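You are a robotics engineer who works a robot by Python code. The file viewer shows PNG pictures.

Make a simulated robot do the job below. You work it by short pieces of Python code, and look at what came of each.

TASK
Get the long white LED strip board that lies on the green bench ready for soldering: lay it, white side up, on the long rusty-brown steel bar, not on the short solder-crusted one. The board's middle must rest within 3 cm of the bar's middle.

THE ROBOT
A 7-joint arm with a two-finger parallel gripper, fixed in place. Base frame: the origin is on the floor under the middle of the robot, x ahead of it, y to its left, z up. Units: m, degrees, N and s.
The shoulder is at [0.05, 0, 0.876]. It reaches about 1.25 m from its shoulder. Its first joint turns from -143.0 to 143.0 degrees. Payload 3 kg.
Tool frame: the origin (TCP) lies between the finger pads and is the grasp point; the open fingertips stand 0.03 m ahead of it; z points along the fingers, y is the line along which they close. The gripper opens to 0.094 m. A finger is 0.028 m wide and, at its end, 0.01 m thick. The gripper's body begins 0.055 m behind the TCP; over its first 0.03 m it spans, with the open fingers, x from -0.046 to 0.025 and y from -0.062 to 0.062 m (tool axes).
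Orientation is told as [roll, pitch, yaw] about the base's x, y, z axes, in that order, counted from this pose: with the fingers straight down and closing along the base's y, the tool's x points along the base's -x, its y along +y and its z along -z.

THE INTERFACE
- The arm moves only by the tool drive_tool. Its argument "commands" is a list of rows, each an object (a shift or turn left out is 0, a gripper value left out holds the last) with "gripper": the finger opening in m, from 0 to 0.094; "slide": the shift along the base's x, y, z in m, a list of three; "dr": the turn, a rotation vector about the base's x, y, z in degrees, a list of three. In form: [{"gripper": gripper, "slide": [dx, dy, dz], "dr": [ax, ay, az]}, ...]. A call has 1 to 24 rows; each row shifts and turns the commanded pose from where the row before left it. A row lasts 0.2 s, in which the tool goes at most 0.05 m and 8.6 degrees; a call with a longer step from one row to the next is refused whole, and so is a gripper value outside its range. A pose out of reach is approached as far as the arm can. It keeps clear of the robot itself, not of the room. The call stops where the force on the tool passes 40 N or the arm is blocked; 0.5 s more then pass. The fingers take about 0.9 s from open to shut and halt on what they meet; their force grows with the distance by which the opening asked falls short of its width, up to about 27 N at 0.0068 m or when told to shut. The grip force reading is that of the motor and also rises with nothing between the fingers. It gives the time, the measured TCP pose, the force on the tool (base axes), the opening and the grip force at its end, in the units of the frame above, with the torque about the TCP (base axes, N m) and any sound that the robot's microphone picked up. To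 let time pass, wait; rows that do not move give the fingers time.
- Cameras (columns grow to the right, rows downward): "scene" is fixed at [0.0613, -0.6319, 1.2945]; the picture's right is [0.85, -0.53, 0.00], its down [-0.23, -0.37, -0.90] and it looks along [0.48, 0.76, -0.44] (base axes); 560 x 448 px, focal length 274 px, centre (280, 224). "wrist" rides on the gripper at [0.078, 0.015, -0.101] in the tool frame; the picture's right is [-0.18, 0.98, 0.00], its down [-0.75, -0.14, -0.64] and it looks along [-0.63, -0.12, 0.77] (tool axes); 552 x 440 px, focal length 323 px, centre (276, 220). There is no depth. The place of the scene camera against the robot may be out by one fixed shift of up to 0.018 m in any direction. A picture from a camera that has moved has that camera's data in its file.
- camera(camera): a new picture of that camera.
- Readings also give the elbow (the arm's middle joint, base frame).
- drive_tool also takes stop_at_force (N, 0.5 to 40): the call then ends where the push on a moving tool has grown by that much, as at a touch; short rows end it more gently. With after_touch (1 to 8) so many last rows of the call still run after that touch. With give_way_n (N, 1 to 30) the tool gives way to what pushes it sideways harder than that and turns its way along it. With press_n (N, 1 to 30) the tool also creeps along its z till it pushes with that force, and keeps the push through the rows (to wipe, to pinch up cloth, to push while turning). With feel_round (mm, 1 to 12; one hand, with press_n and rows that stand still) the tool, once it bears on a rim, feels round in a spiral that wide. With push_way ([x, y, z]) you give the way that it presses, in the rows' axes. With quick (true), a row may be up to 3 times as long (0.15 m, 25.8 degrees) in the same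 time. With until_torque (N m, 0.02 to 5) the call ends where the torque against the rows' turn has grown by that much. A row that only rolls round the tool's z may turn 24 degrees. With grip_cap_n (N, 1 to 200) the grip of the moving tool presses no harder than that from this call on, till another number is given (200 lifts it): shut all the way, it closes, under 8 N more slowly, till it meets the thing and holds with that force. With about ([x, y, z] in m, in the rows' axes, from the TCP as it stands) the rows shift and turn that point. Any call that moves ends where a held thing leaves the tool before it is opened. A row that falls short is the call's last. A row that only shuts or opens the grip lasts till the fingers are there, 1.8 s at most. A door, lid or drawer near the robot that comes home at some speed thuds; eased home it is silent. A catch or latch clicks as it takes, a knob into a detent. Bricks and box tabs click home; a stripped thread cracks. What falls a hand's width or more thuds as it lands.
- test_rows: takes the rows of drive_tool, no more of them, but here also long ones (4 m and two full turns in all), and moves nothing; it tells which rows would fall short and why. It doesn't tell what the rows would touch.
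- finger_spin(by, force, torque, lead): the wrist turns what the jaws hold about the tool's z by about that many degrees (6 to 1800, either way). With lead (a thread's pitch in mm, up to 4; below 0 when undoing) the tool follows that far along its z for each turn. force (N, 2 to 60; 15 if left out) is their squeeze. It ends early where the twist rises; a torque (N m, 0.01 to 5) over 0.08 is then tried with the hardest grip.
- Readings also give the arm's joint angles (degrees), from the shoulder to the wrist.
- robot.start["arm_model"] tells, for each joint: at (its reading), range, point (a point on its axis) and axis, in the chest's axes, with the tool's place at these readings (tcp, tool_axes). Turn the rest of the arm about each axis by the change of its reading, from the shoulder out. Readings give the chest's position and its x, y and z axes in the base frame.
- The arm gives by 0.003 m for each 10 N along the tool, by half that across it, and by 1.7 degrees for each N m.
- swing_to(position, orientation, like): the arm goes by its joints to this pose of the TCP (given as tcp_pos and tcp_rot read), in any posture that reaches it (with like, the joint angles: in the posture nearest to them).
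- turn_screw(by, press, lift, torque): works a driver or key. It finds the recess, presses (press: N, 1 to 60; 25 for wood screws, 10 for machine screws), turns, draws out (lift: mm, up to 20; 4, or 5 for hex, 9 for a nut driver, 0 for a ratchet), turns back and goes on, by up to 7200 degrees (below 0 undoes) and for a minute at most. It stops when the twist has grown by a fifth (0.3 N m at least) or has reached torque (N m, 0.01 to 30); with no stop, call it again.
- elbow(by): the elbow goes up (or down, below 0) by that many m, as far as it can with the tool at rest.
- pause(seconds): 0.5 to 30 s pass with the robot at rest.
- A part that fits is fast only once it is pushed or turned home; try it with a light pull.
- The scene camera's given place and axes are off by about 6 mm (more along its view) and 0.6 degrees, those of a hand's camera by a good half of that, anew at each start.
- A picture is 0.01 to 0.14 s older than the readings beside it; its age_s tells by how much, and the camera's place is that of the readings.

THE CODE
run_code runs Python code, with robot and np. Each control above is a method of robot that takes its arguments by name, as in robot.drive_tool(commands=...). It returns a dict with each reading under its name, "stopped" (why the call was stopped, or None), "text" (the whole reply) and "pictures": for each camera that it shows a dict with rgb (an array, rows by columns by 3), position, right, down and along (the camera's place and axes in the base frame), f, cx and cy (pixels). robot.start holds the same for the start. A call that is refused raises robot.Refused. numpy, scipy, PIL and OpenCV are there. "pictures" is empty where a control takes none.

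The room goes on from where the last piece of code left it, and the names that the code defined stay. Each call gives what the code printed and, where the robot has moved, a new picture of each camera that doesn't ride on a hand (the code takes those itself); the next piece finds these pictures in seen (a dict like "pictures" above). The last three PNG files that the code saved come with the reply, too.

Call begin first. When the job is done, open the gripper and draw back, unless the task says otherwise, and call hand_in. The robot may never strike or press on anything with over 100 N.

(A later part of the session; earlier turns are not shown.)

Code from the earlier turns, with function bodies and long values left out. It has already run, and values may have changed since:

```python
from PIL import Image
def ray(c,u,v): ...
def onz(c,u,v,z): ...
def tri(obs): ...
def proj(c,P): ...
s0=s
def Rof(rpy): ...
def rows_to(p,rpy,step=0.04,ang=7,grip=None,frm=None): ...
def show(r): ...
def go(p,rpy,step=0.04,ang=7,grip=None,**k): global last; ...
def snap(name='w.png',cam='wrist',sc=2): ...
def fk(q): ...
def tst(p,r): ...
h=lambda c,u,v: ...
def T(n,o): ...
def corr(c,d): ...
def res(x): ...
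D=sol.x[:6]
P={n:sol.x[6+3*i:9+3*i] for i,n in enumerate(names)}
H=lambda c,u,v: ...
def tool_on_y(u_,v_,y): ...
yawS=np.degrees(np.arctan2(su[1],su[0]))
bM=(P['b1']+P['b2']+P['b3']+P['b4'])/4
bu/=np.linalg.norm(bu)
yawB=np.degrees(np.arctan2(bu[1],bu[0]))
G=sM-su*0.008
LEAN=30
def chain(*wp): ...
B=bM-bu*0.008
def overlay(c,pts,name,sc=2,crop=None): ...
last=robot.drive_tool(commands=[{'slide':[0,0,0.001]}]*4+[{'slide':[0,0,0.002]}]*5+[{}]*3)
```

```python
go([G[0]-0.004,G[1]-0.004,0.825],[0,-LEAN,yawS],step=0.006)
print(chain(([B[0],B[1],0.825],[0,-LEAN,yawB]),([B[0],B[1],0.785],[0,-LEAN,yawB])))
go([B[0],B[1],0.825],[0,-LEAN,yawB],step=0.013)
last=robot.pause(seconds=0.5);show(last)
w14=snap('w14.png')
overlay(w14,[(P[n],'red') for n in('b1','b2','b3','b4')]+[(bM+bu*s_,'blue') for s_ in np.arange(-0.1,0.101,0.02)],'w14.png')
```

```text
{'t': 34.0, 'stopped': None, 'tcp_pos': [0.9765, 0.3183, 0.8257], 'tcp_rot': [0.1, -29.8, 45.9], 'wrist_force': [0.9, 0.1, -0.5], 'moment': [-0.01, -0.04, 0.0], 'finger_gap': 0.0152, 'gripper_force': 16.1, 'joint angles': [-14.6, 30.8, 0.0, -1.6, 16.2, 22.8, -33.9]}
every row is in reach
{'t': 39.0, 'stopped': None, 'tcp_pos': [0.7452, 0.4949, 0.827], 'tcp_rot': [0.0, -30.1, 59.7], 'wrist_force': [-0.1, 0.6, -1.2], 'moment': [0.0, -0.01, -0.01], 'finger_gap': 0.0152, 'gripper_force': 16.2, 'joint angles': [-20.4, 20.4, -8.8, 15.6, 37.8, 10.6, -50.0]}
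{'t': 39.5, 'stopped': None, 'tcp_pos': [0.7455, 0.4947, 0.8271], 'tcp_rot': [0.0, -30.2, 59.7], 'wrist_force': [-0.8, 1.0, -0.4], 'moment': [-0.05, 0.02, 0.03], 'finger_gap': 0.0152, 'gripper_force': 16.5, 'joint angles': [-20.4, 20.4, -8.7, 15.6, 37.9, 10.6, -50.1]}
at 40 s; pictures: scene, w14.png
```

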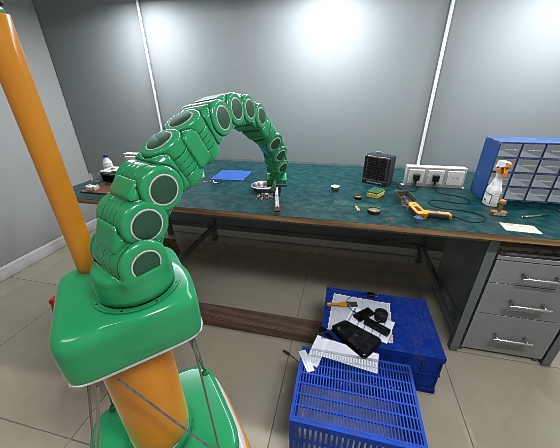

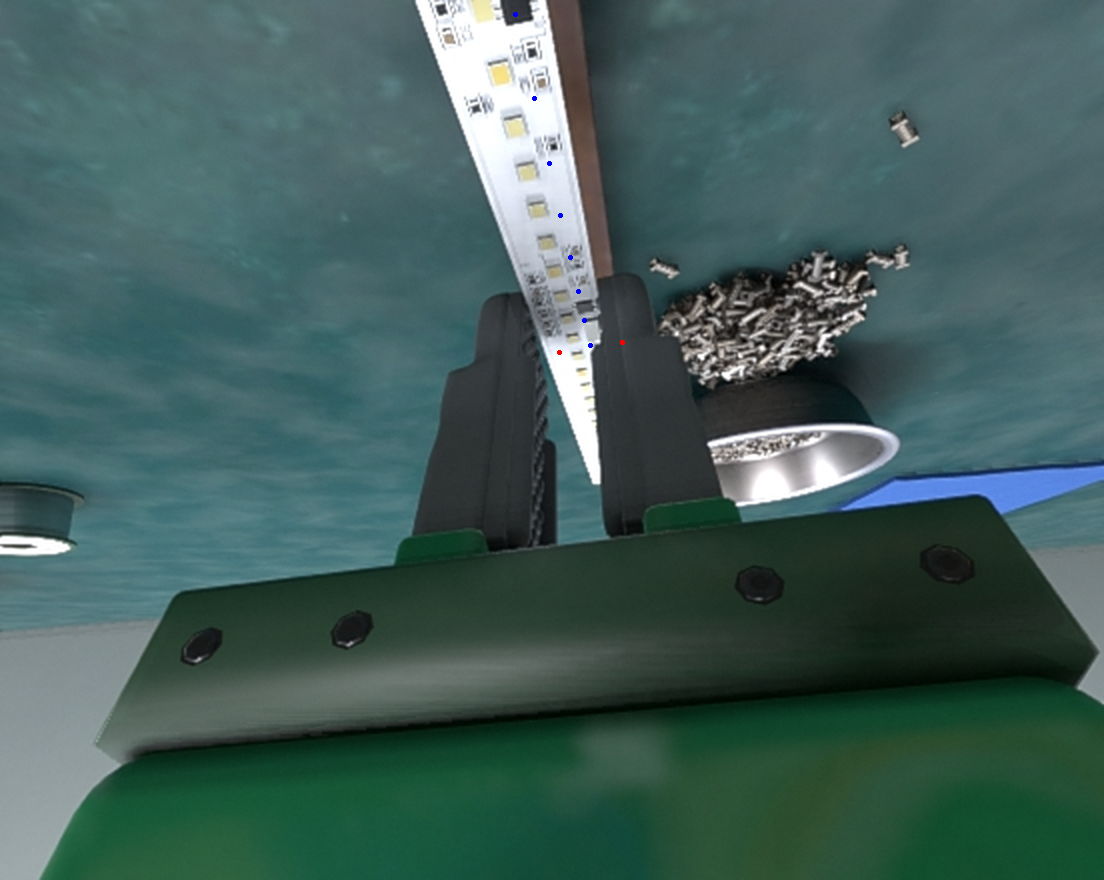

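```python
Image.fromarray(seen['scene']['rgb']).crop((240,165,400,225)).resize((1280,480),Image.LANCZOS).save('s.png')
last=robot.drive_tool(commands=[{'slide':[0,0,-0.004]}]*6+[{}]*3);show(last)
w15=snap('w15.png')
bv=np.array([-bu[1],bu[0],0])
overlay(w15,[(bM+bu*s_+bv*t_,'blue') for s_ in np.arange(-0.1,0.101,0.02) for t_ in(-0.0126,0,0.0126)],'w15.png')
def edges(c,rows_,thr=150):
    g=c['rgb'].astype(float).min(2);out=[]
    for v in rows_:
        idx=np.where(g[v,190:320]>thr)[0]+190
        out.append((v,idx.min()-.5,idx.max()+.5))
    return out
zt=last['tcp_pos'][2]-0.033+0.003
for v,a,b in edges(w15,[2,20,40,60,80,100,120]):
    qa=onz(corr(w15,D),a,v,zt)-bM;qb=onz(corr(w15,D),b,v,zt)-bM
    print(v,round(qa@bu,4),round(qa@bv,4),round(qb@bv,4),'mid',round((qa+qb)@bv/2,4))
print('tcp off',(np.array(last['tcp_pos'])-bM)@bv)
```

```text
{'t': 41.4, 'stopped': None, 'tcp_pos': [0.7446, 0.4922, 0.8022], 'tcp_rot': [0.0, -30.1, 59.7], 'wrist_force': [0.0, -0.3, -0.2], 'moment': [0.01, 0.05, 0.03], 'finger_gap': 0.0152, 'gripper_force': 15.7, 'joint angles': [-20.8, 21.0, -8.4, 15.8, 39.2, 9.9, -52.4]}
2 -0.0776 -0.0073 0.0081 mid 0.0004
20 -0.0727 -0.0073 0.0083 mid 0.0005
40 -0.0667 -0.0074 0.0082 mid 0.0004
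60 -0.0596 -0.0072 0.0083 mid 0.0005
80 -0.0515 -0.0074 0.0082 mid 0.0004
100 -0.042 -0.0072 0.0083 mid 0.0005
120 -0.0307 -0.0074 0.0081 mid 0.0004
tcp off -0.00015490586238273586
at 41 s; pictures: scene, s.png, w15.png
```

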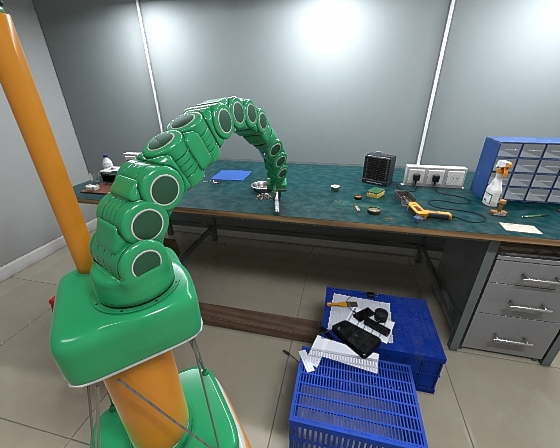

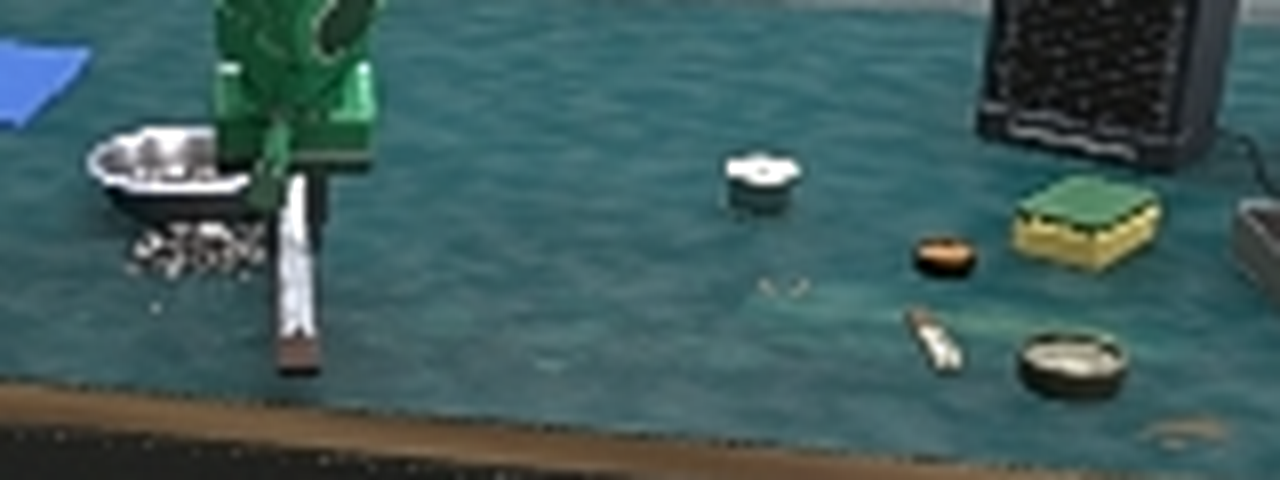

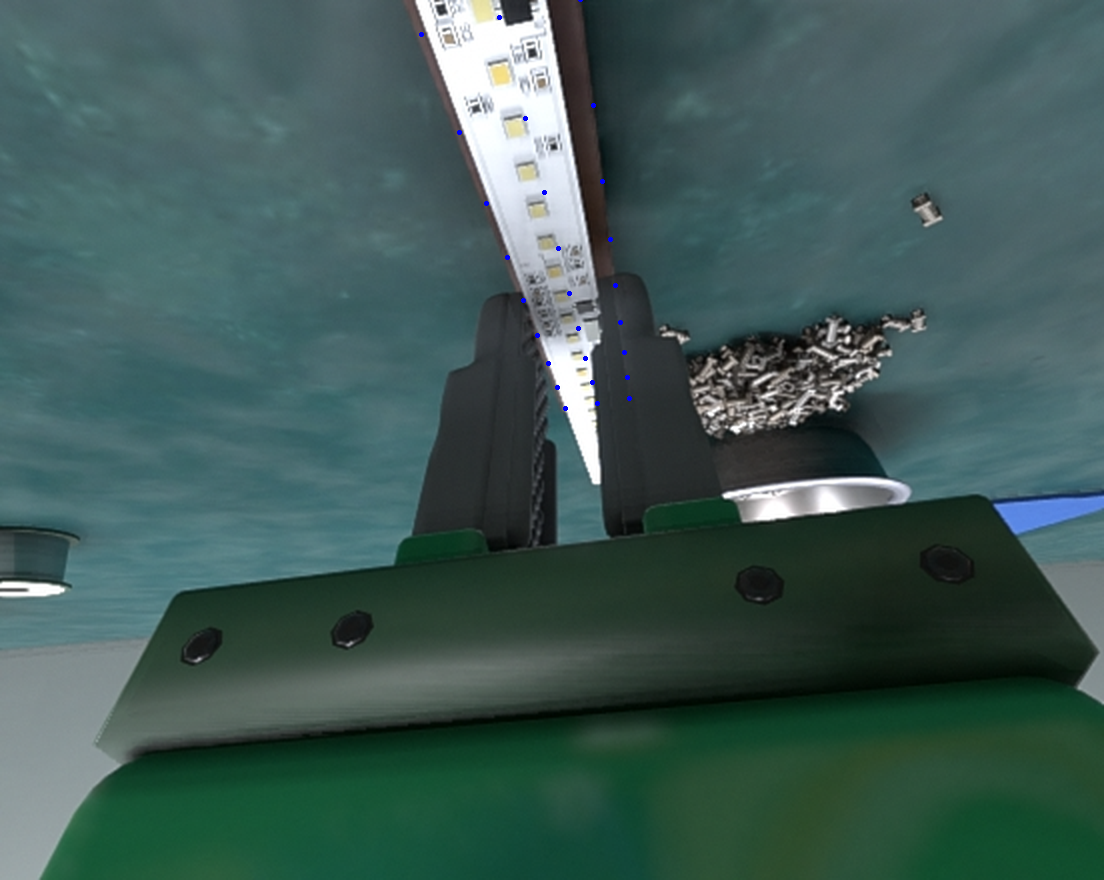

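```python
last=robot.drive_tool(commands=[{'slide':[0.0004,0.0007,-0.002]}]*2+[{'slide':[0,0,-0.001]}]*17,stop_at_force=2.5)
print(last['text'])
last=robot.pause(seconds=0.6);show(last)
w16=snap('w16.png')
```

```text
t: 44.3
tcp_pos: [0.7458, 0.4939, 0.7918]
tcp_rot: [0.0, -30.2, 59.7]
wrist_force: [0.1, -0.2, 1.5]
moment: [-0.04, -0.02, 0.01]
finger_gap: 0.0152
gripper_force: 15.6
joint angles: [-20.9, 21.4, -8.4, 15.7, 39.5, 9.6, -52.8]
elbow: [0.5151, 0.2761, 1.1748]
joints allow a turn about the tool's z of: [220.0, -150.0]
chest position: [0.0006, 0.0002, 0.9616]
chest axes: [[1.0, 0.0, -0.0001], [0.0, 1.0, -0.0001], [0.0001, 0.0001, 1.0]]
stopped in row 12: the force on the tool changed by as much as was asked; the commanded pose now lies on the row's line, as far along as the tool got
{'t': 44.9, 'stopped': None, 'tcp_pos': [0.7457, 0.494, 0.7918], 'tcp_rot': [0.0, -30.2, 59.7], 'wrist_force': [1.1, 0.5, 1.1], 'moment': [-0.03, 0.02, 0.0], 'finger_gap': 0.0152, 'gripper_force': 16.2, 'joint angles': [-20.9, 21.4, -8.4, 15.7, 39.5, 9.6, -52.8]}
at 45 s; pictures: scene, w16.png
```

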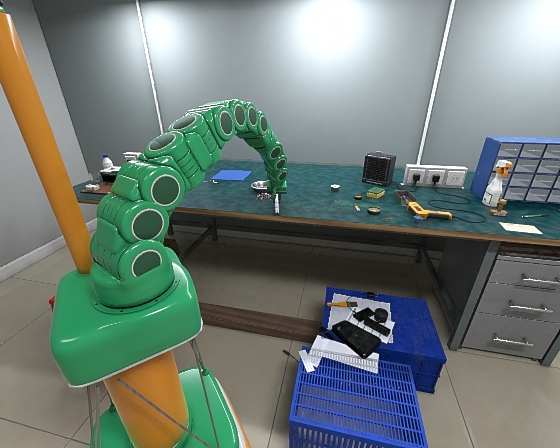

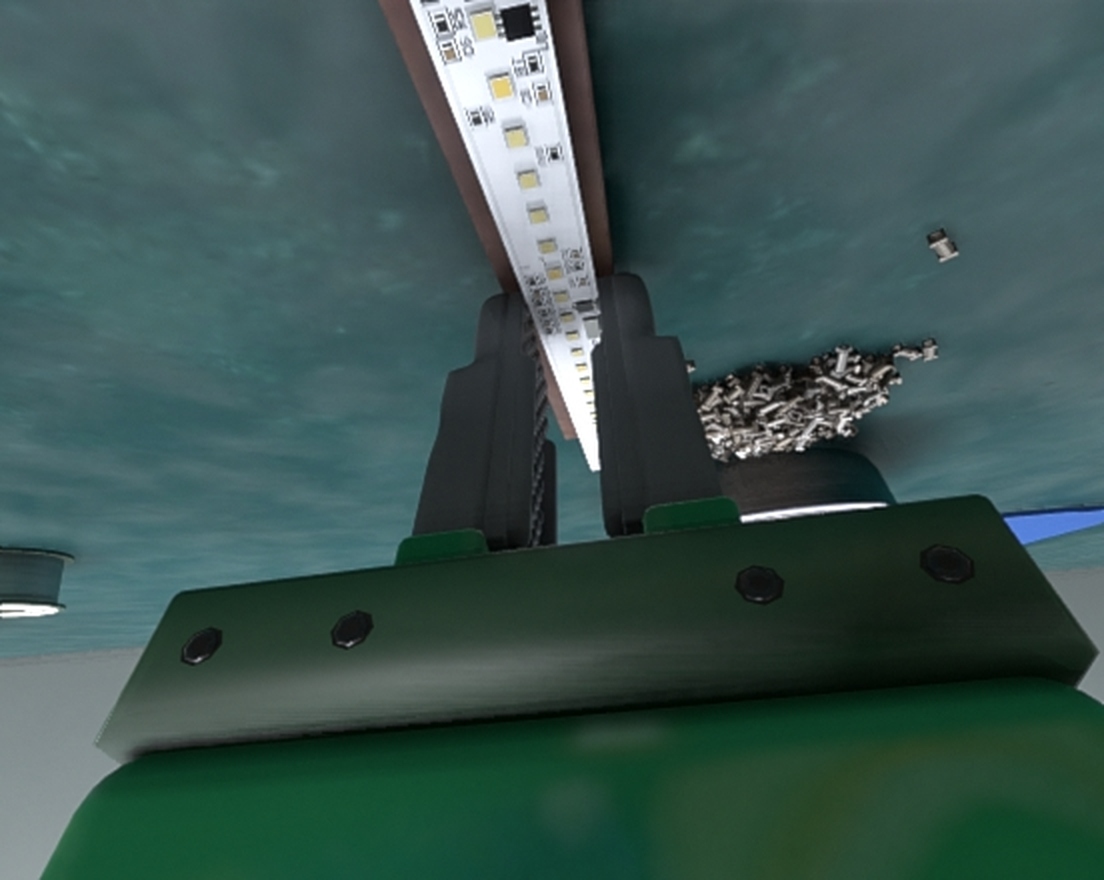

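```python
last=robot.drive_tool(commands=[{'gripper':0.019},{},{'gripper':0.023},{},{'gripper':0.028},{'gripper':0.036},{},{}]);print(last['text'])
w17=snap('w17.png')
```

```text
t: 47.1
tcp_pos: [0.7463, 0.4935, 0.7918]
tcp_rot: [0.0, -30.1, 59.6]
wrist_force: [0.0, 0.3, -0.3]
mean force: [-0.02, 0.14, 1.12]
moment: [0.01, 0.02, -0.01]
finger_gap: 0.036
gripper_force: 0.0
joint angles: [-20.8, 21.4, -8.4, 15.7, 39.3, 9.7, -52.8]
elbow: [0.5143, 0.2803, 1.1764]
joints allow a turn about the tool's z of: [220.0, -150.0]
chest position: [0.0006, 0.0002, 0.9616]
chest axes: [[1.0, 0.0, -0.0001], [0.0, 1.0, -0.0001], [0.0001, 0.0001, 1.0]]
at 47 s; pictures: scene, w17.png
```

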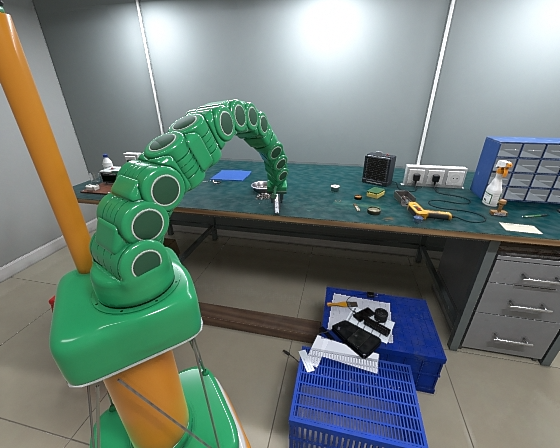

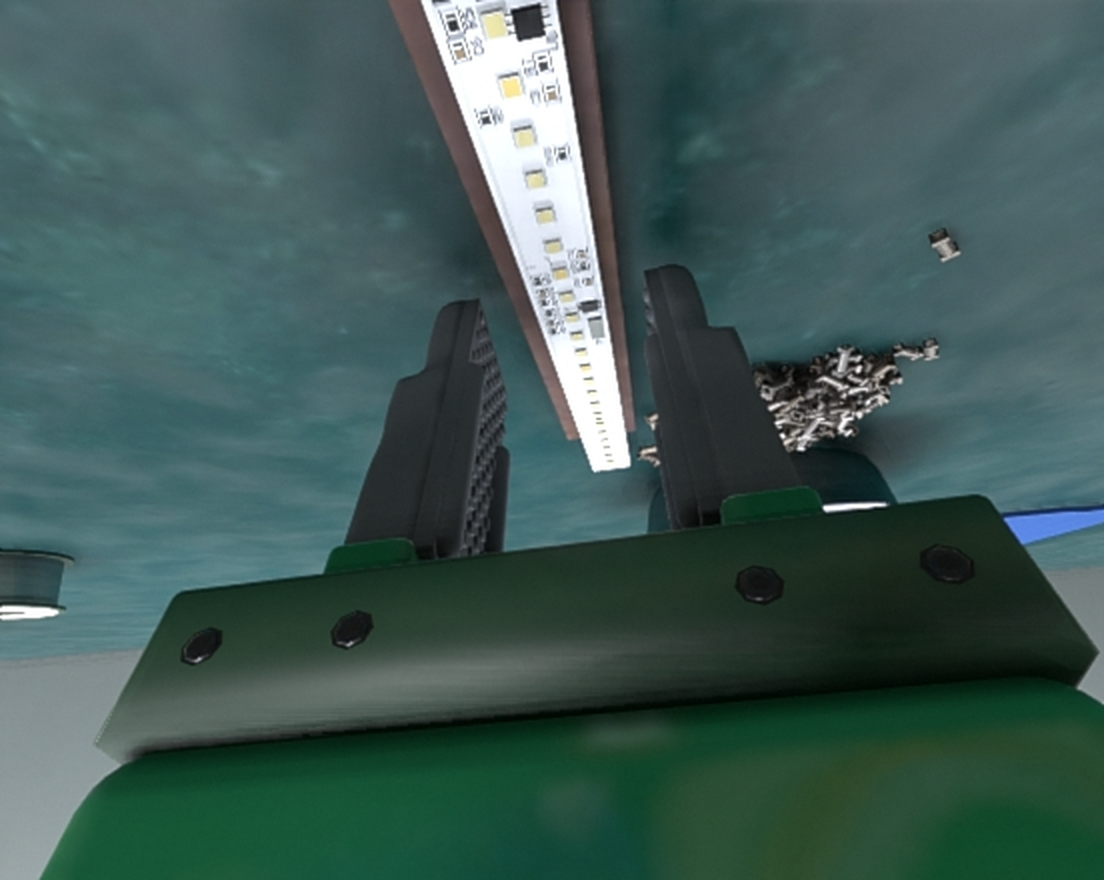

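```python
last=robot.drive_tool(commands=[{'slide':[0,0,0.004]}]*3+[{'slide':[0,0,0.015]}]*5);show(last)
go([0.73,0.47,0.93],[0,-5,59.5],step=0.02,grip=0.094)
last=robot.pause(seconds=0.5)
wa=snap('wa.png')
go([0.68,0.50,0.93],[0,0,0],step=0.02)
last=robot.pause(seconds=0.5)
wb=snap('wb.png')
go([0.69,0.385,0.93],[0,0,59.5],step=0.02)
last=robot.pause(seconds=0.5)
wc=snap('wc.png')
```

```text
{'t': 49.4, 'stopped': None, 'tcp_pos': [0.7465, 0.4937, 0.8796], 'tcp_rot': [-0.1, -30.2, 59.6], 'wrist_force': [0.4, -0.4, -0.2], 'moment': [-0.03, -0.03, 0.01], 'finger_gap': 0.036, 'gripper_force': 0.1, 'joint angles': [-19.9, 19.0, -9.0, 15.3, 35.8, 12.2, -46.8]}
{'t': 50.7, 'stopped': None, 'tcp_pos': [0.7297, 0.4695, 0.9297], 'tcp_rot': [0.0, -5.1, 59.7], 'wrist_force': [0.5, -0.3, -0.6], 'moment': [-0.01, 0.0, -0.02], 'finger_gap': 0.0937, 'gripper_force': 0.1, 'joint angles': [-15.0, 22.2, -12.7, 5.5, 11.8, 28.2, -21.4]}
{'t': 53.9, 'stopped': None, 'tcp_pos': [0.6777, 0.502, 0.9287], 'tcp_rot': [-0.2, 0.3, -0.2], 'wrist_force': [0.2, 0.5, 1.0], 'moment': [0.02, -0.02, 0.0], 'finger_gap': 0.0937, 'gripper_force': 0.1, 'joint angles': [-27.1, 21.6, -7.8, 6.7, 6.6, 29.3, 41.3]}
{'t': 56.8, 'stopped': None, 'tcp_pos': [0.6908, 0.3873, 0.9307], 'tcp_rot': [0.3, -0.3, 59.8], 'wrist_force': [-0.9, 0.5, -0.1], 'moment': [0.02, 0.01, -0.01], 'finger_gap': 0.0937, 'gripper_force': 0.1, 'joint angles': [-19.3, 17.8, -8.7, 12.6, 11.1, 25.1, -29.1]}
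at 57 s; pictures: scene, wa.png, wb.png, wc.png
```

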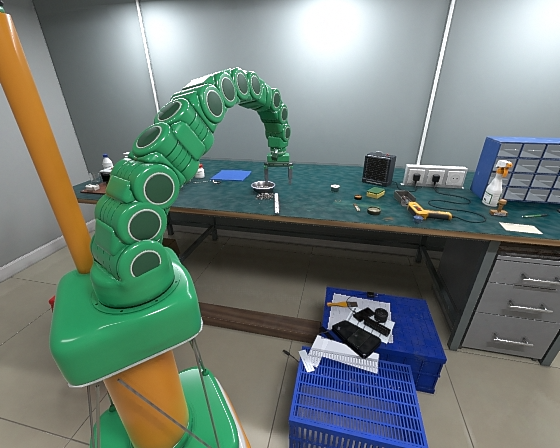

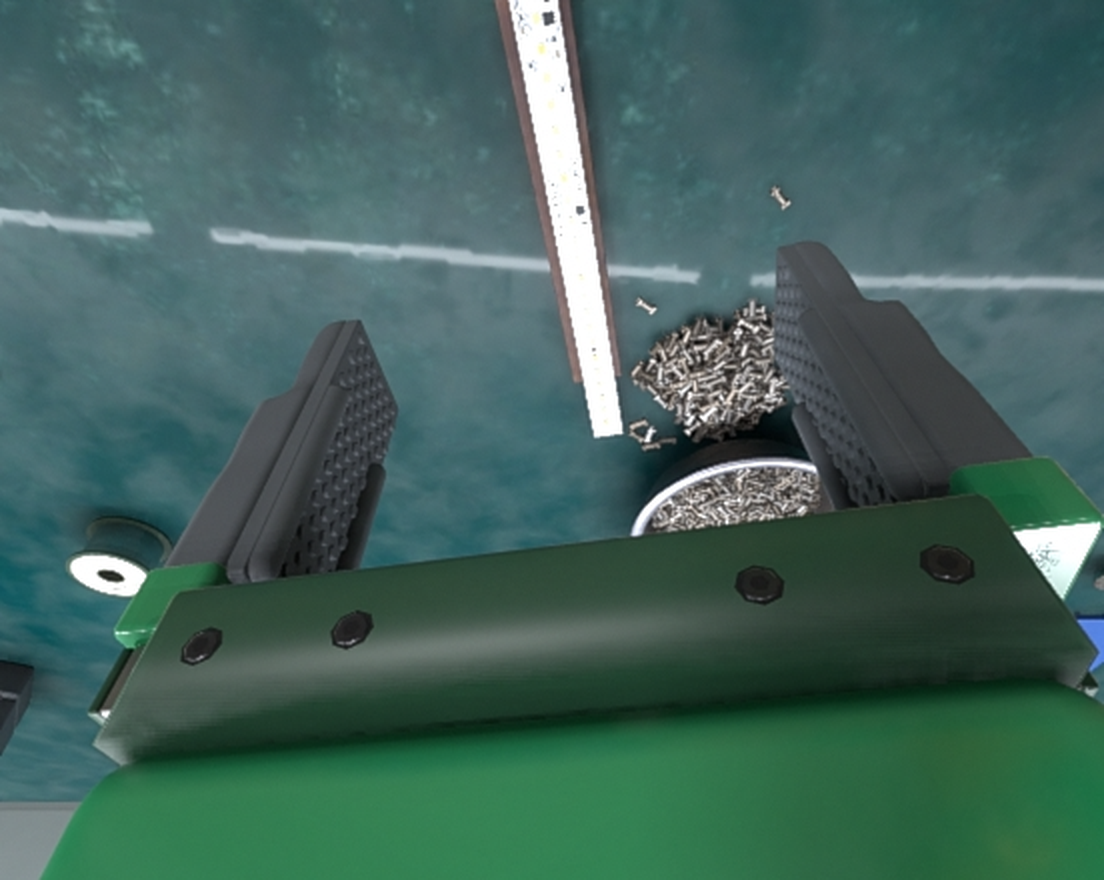

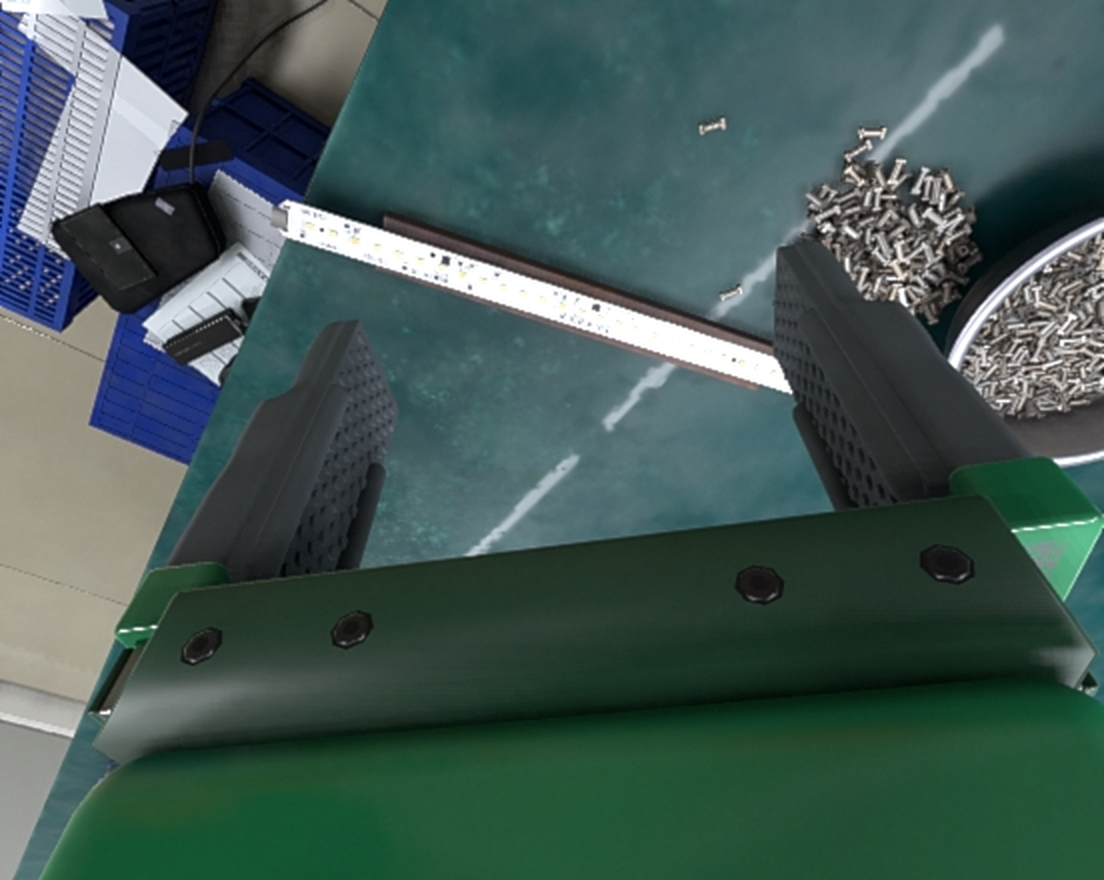

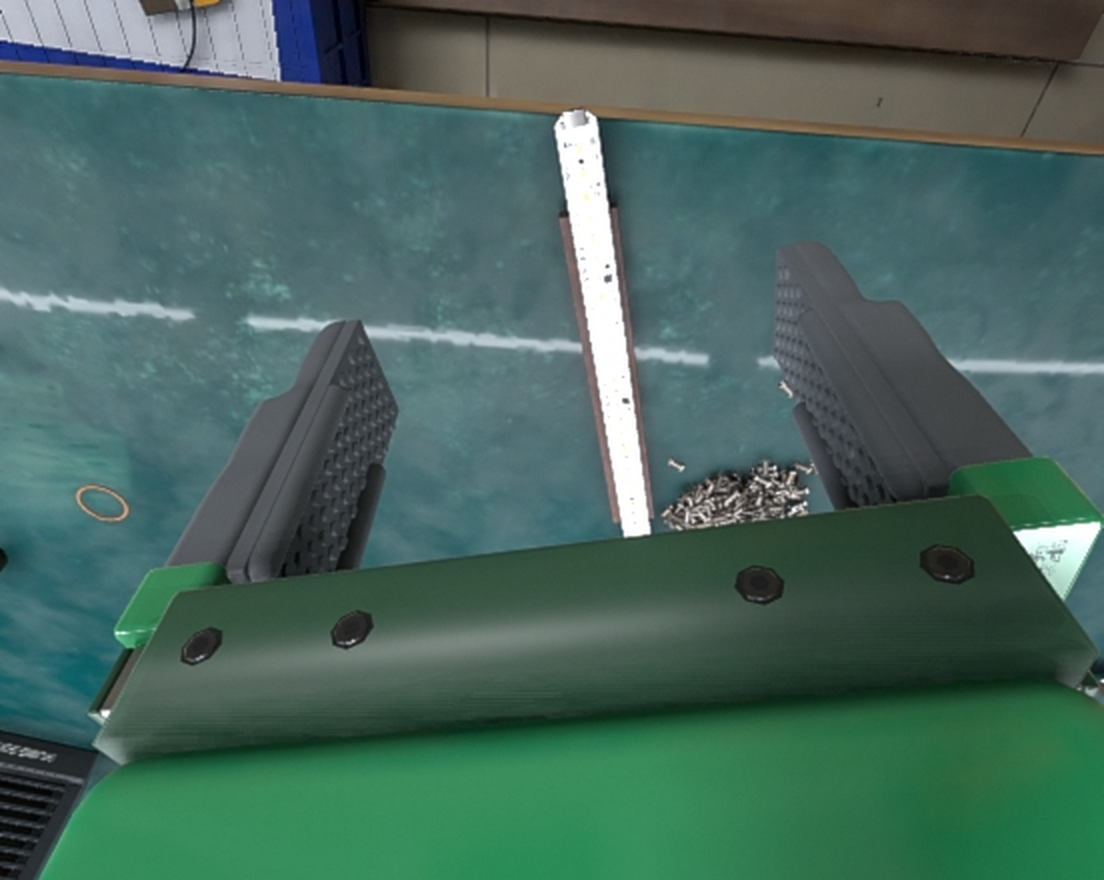

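```python
n_=T('near',[H(wb,277,216),H(wc,576,113)])
c1=T('chip1',[H(wa,548,18),H(wb,445,260),H(wc,608,279)])
c2=T('chip2',[H(wa,580,210),H(wb,596,307),H(wc,626,401)])
f_=onz(*H(wa,608,435),0.755)
bn=onz(*H(wc,589,212),0.7545);bf=onz(*H(wa,597,379),0.7545)
print('strip ends',n_,f_,'bar ends',bn,bf)
m=(n_+f_)/2;b=(bn+bf)/2
print('offset along/across',(m-b)@bu,(m-b)@bv,'bar moved',(b-bM)[:2])
print('ring',onz(*H(wc,103,503),0.7496),P['ring'])
go([0.60,0.37,1.0],[0,0,40],step=0.025)
last=robot.pause(seconds=2);print(last['text'])
sc=robot.camera(camera='scene')['pictures']['scene']
a=Image.fromarray(s0['rgb']).crop((200,150,450,235)).resize((1250,425),Image.LANCZOS);b_=Image.fromarray(sc['rgb']).crop((200,150,450,235)).resize((1250,425),Image.LANCZOS)
im=Image.new('RGB',(1250,850));im.paste(a,(0,0));im.paste(b_,(0,425));im.save('cmp.png')
```

```text
near [0.6751 0.3786 0.7621] [0.7 0.7]
chip1 [0.709  0.4423 0.7596] [1.  0.2 0.9]
chip2 [0.7452 0.5049 0.7581] [1.1 0.1 1. ]
strip ends [0.6751 0.3786 0.7621] [0.8219 0.624  0.755 ] bar ends [0.6963 0.4143 0.7545] [0.8006 0.5864 0.7545]
offset along/across 0.0008823099029091519 0.0004873950443515265 bar moved [-0.0013 -0.0008]
ring [1.0436 0.3601 0.7496] [1.0461 0.3596 0.7497]
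{'t': 58.8, 'stopped': None, 'tcp_pos': [0.6008, 0.3686, 0.9992], 'tcp_rot': [-0.6, -0.3, 40.0], 'wrist_force': [-0.2, 0.2, -0.4], 'moment': [0.01, 0.01, -0.02], 'finger_gap': 0.0937, 'gripper_force': 0.0, 'joint angles': [-22.4, 12.1, -9.8, 17.8, 16.0, 23.7, -11.0]}
t: 60.8
tcp_pos: [0.6009, 0.3688, 0.9991]
tcp_rot: [-0.5, -0.2, 40.0]
wrist_force: [0.2, -0.6, -0.7]
mean force: [0.08, -0.23, -0.01]
moment: [-0.02, 0.02, 0.01]
finger_gap: 0.0937
gripper_force: 0.2
joint angles: [-22.3, 12.2, -9.8, 17.8, 16.0, 23.8, -11.0]
elbow: [0.3925, 0.2548, 1.3756]
chest position: [0.0006, 0.0002, 0.9616]
chest axes: [[1.0, 0.0, -0.0001], [0.0, 1.0, -0.0001], [0.0001, 0.0001, 1.0]]
at 61 s; pictures: scene, cmp.png
```

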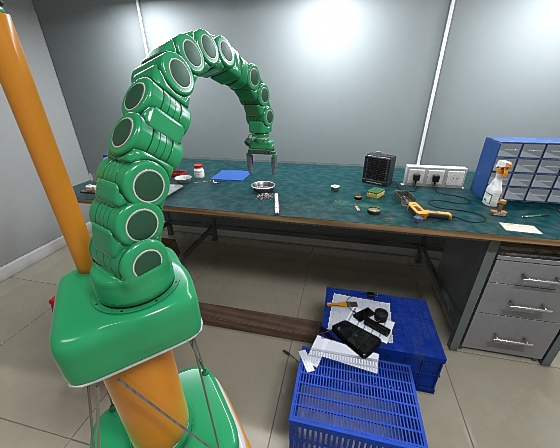

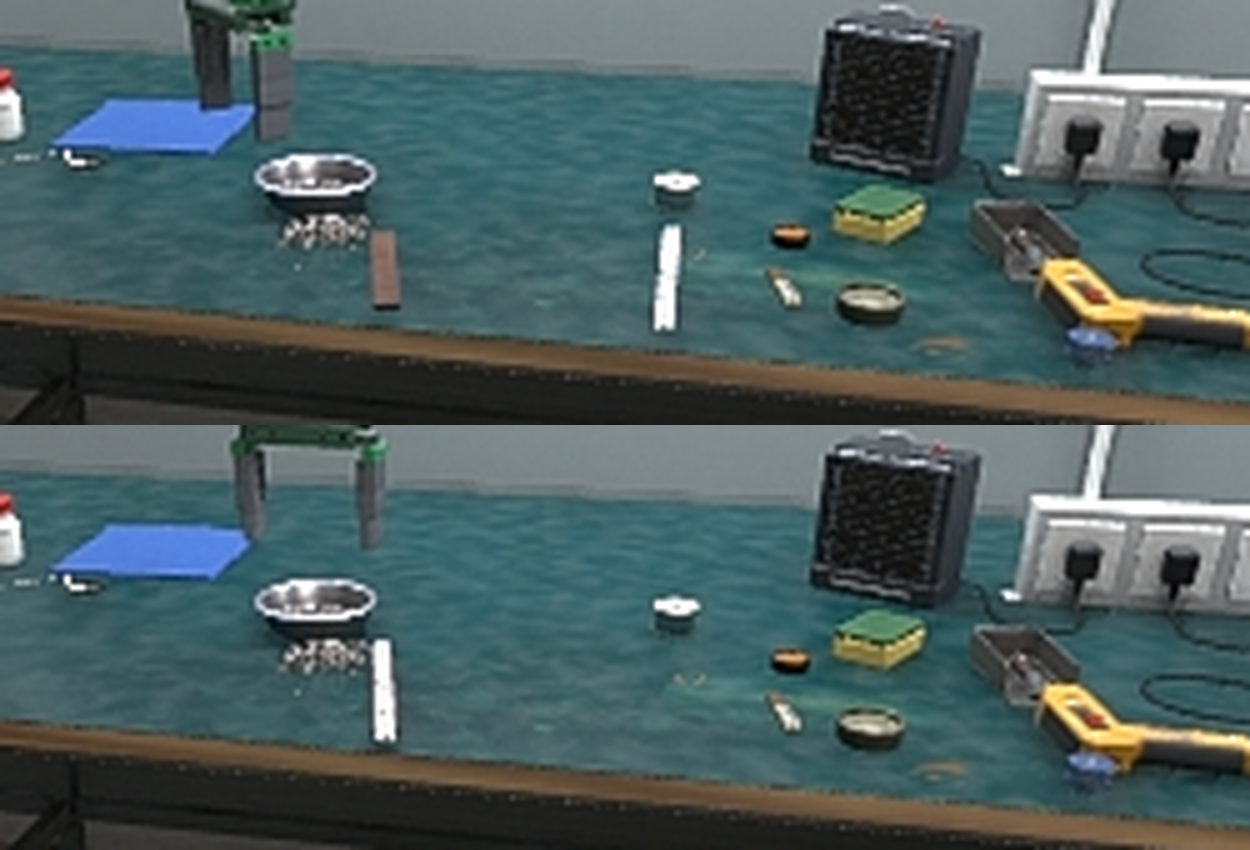

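Request:
hand_in()

```text
Handed in.
```

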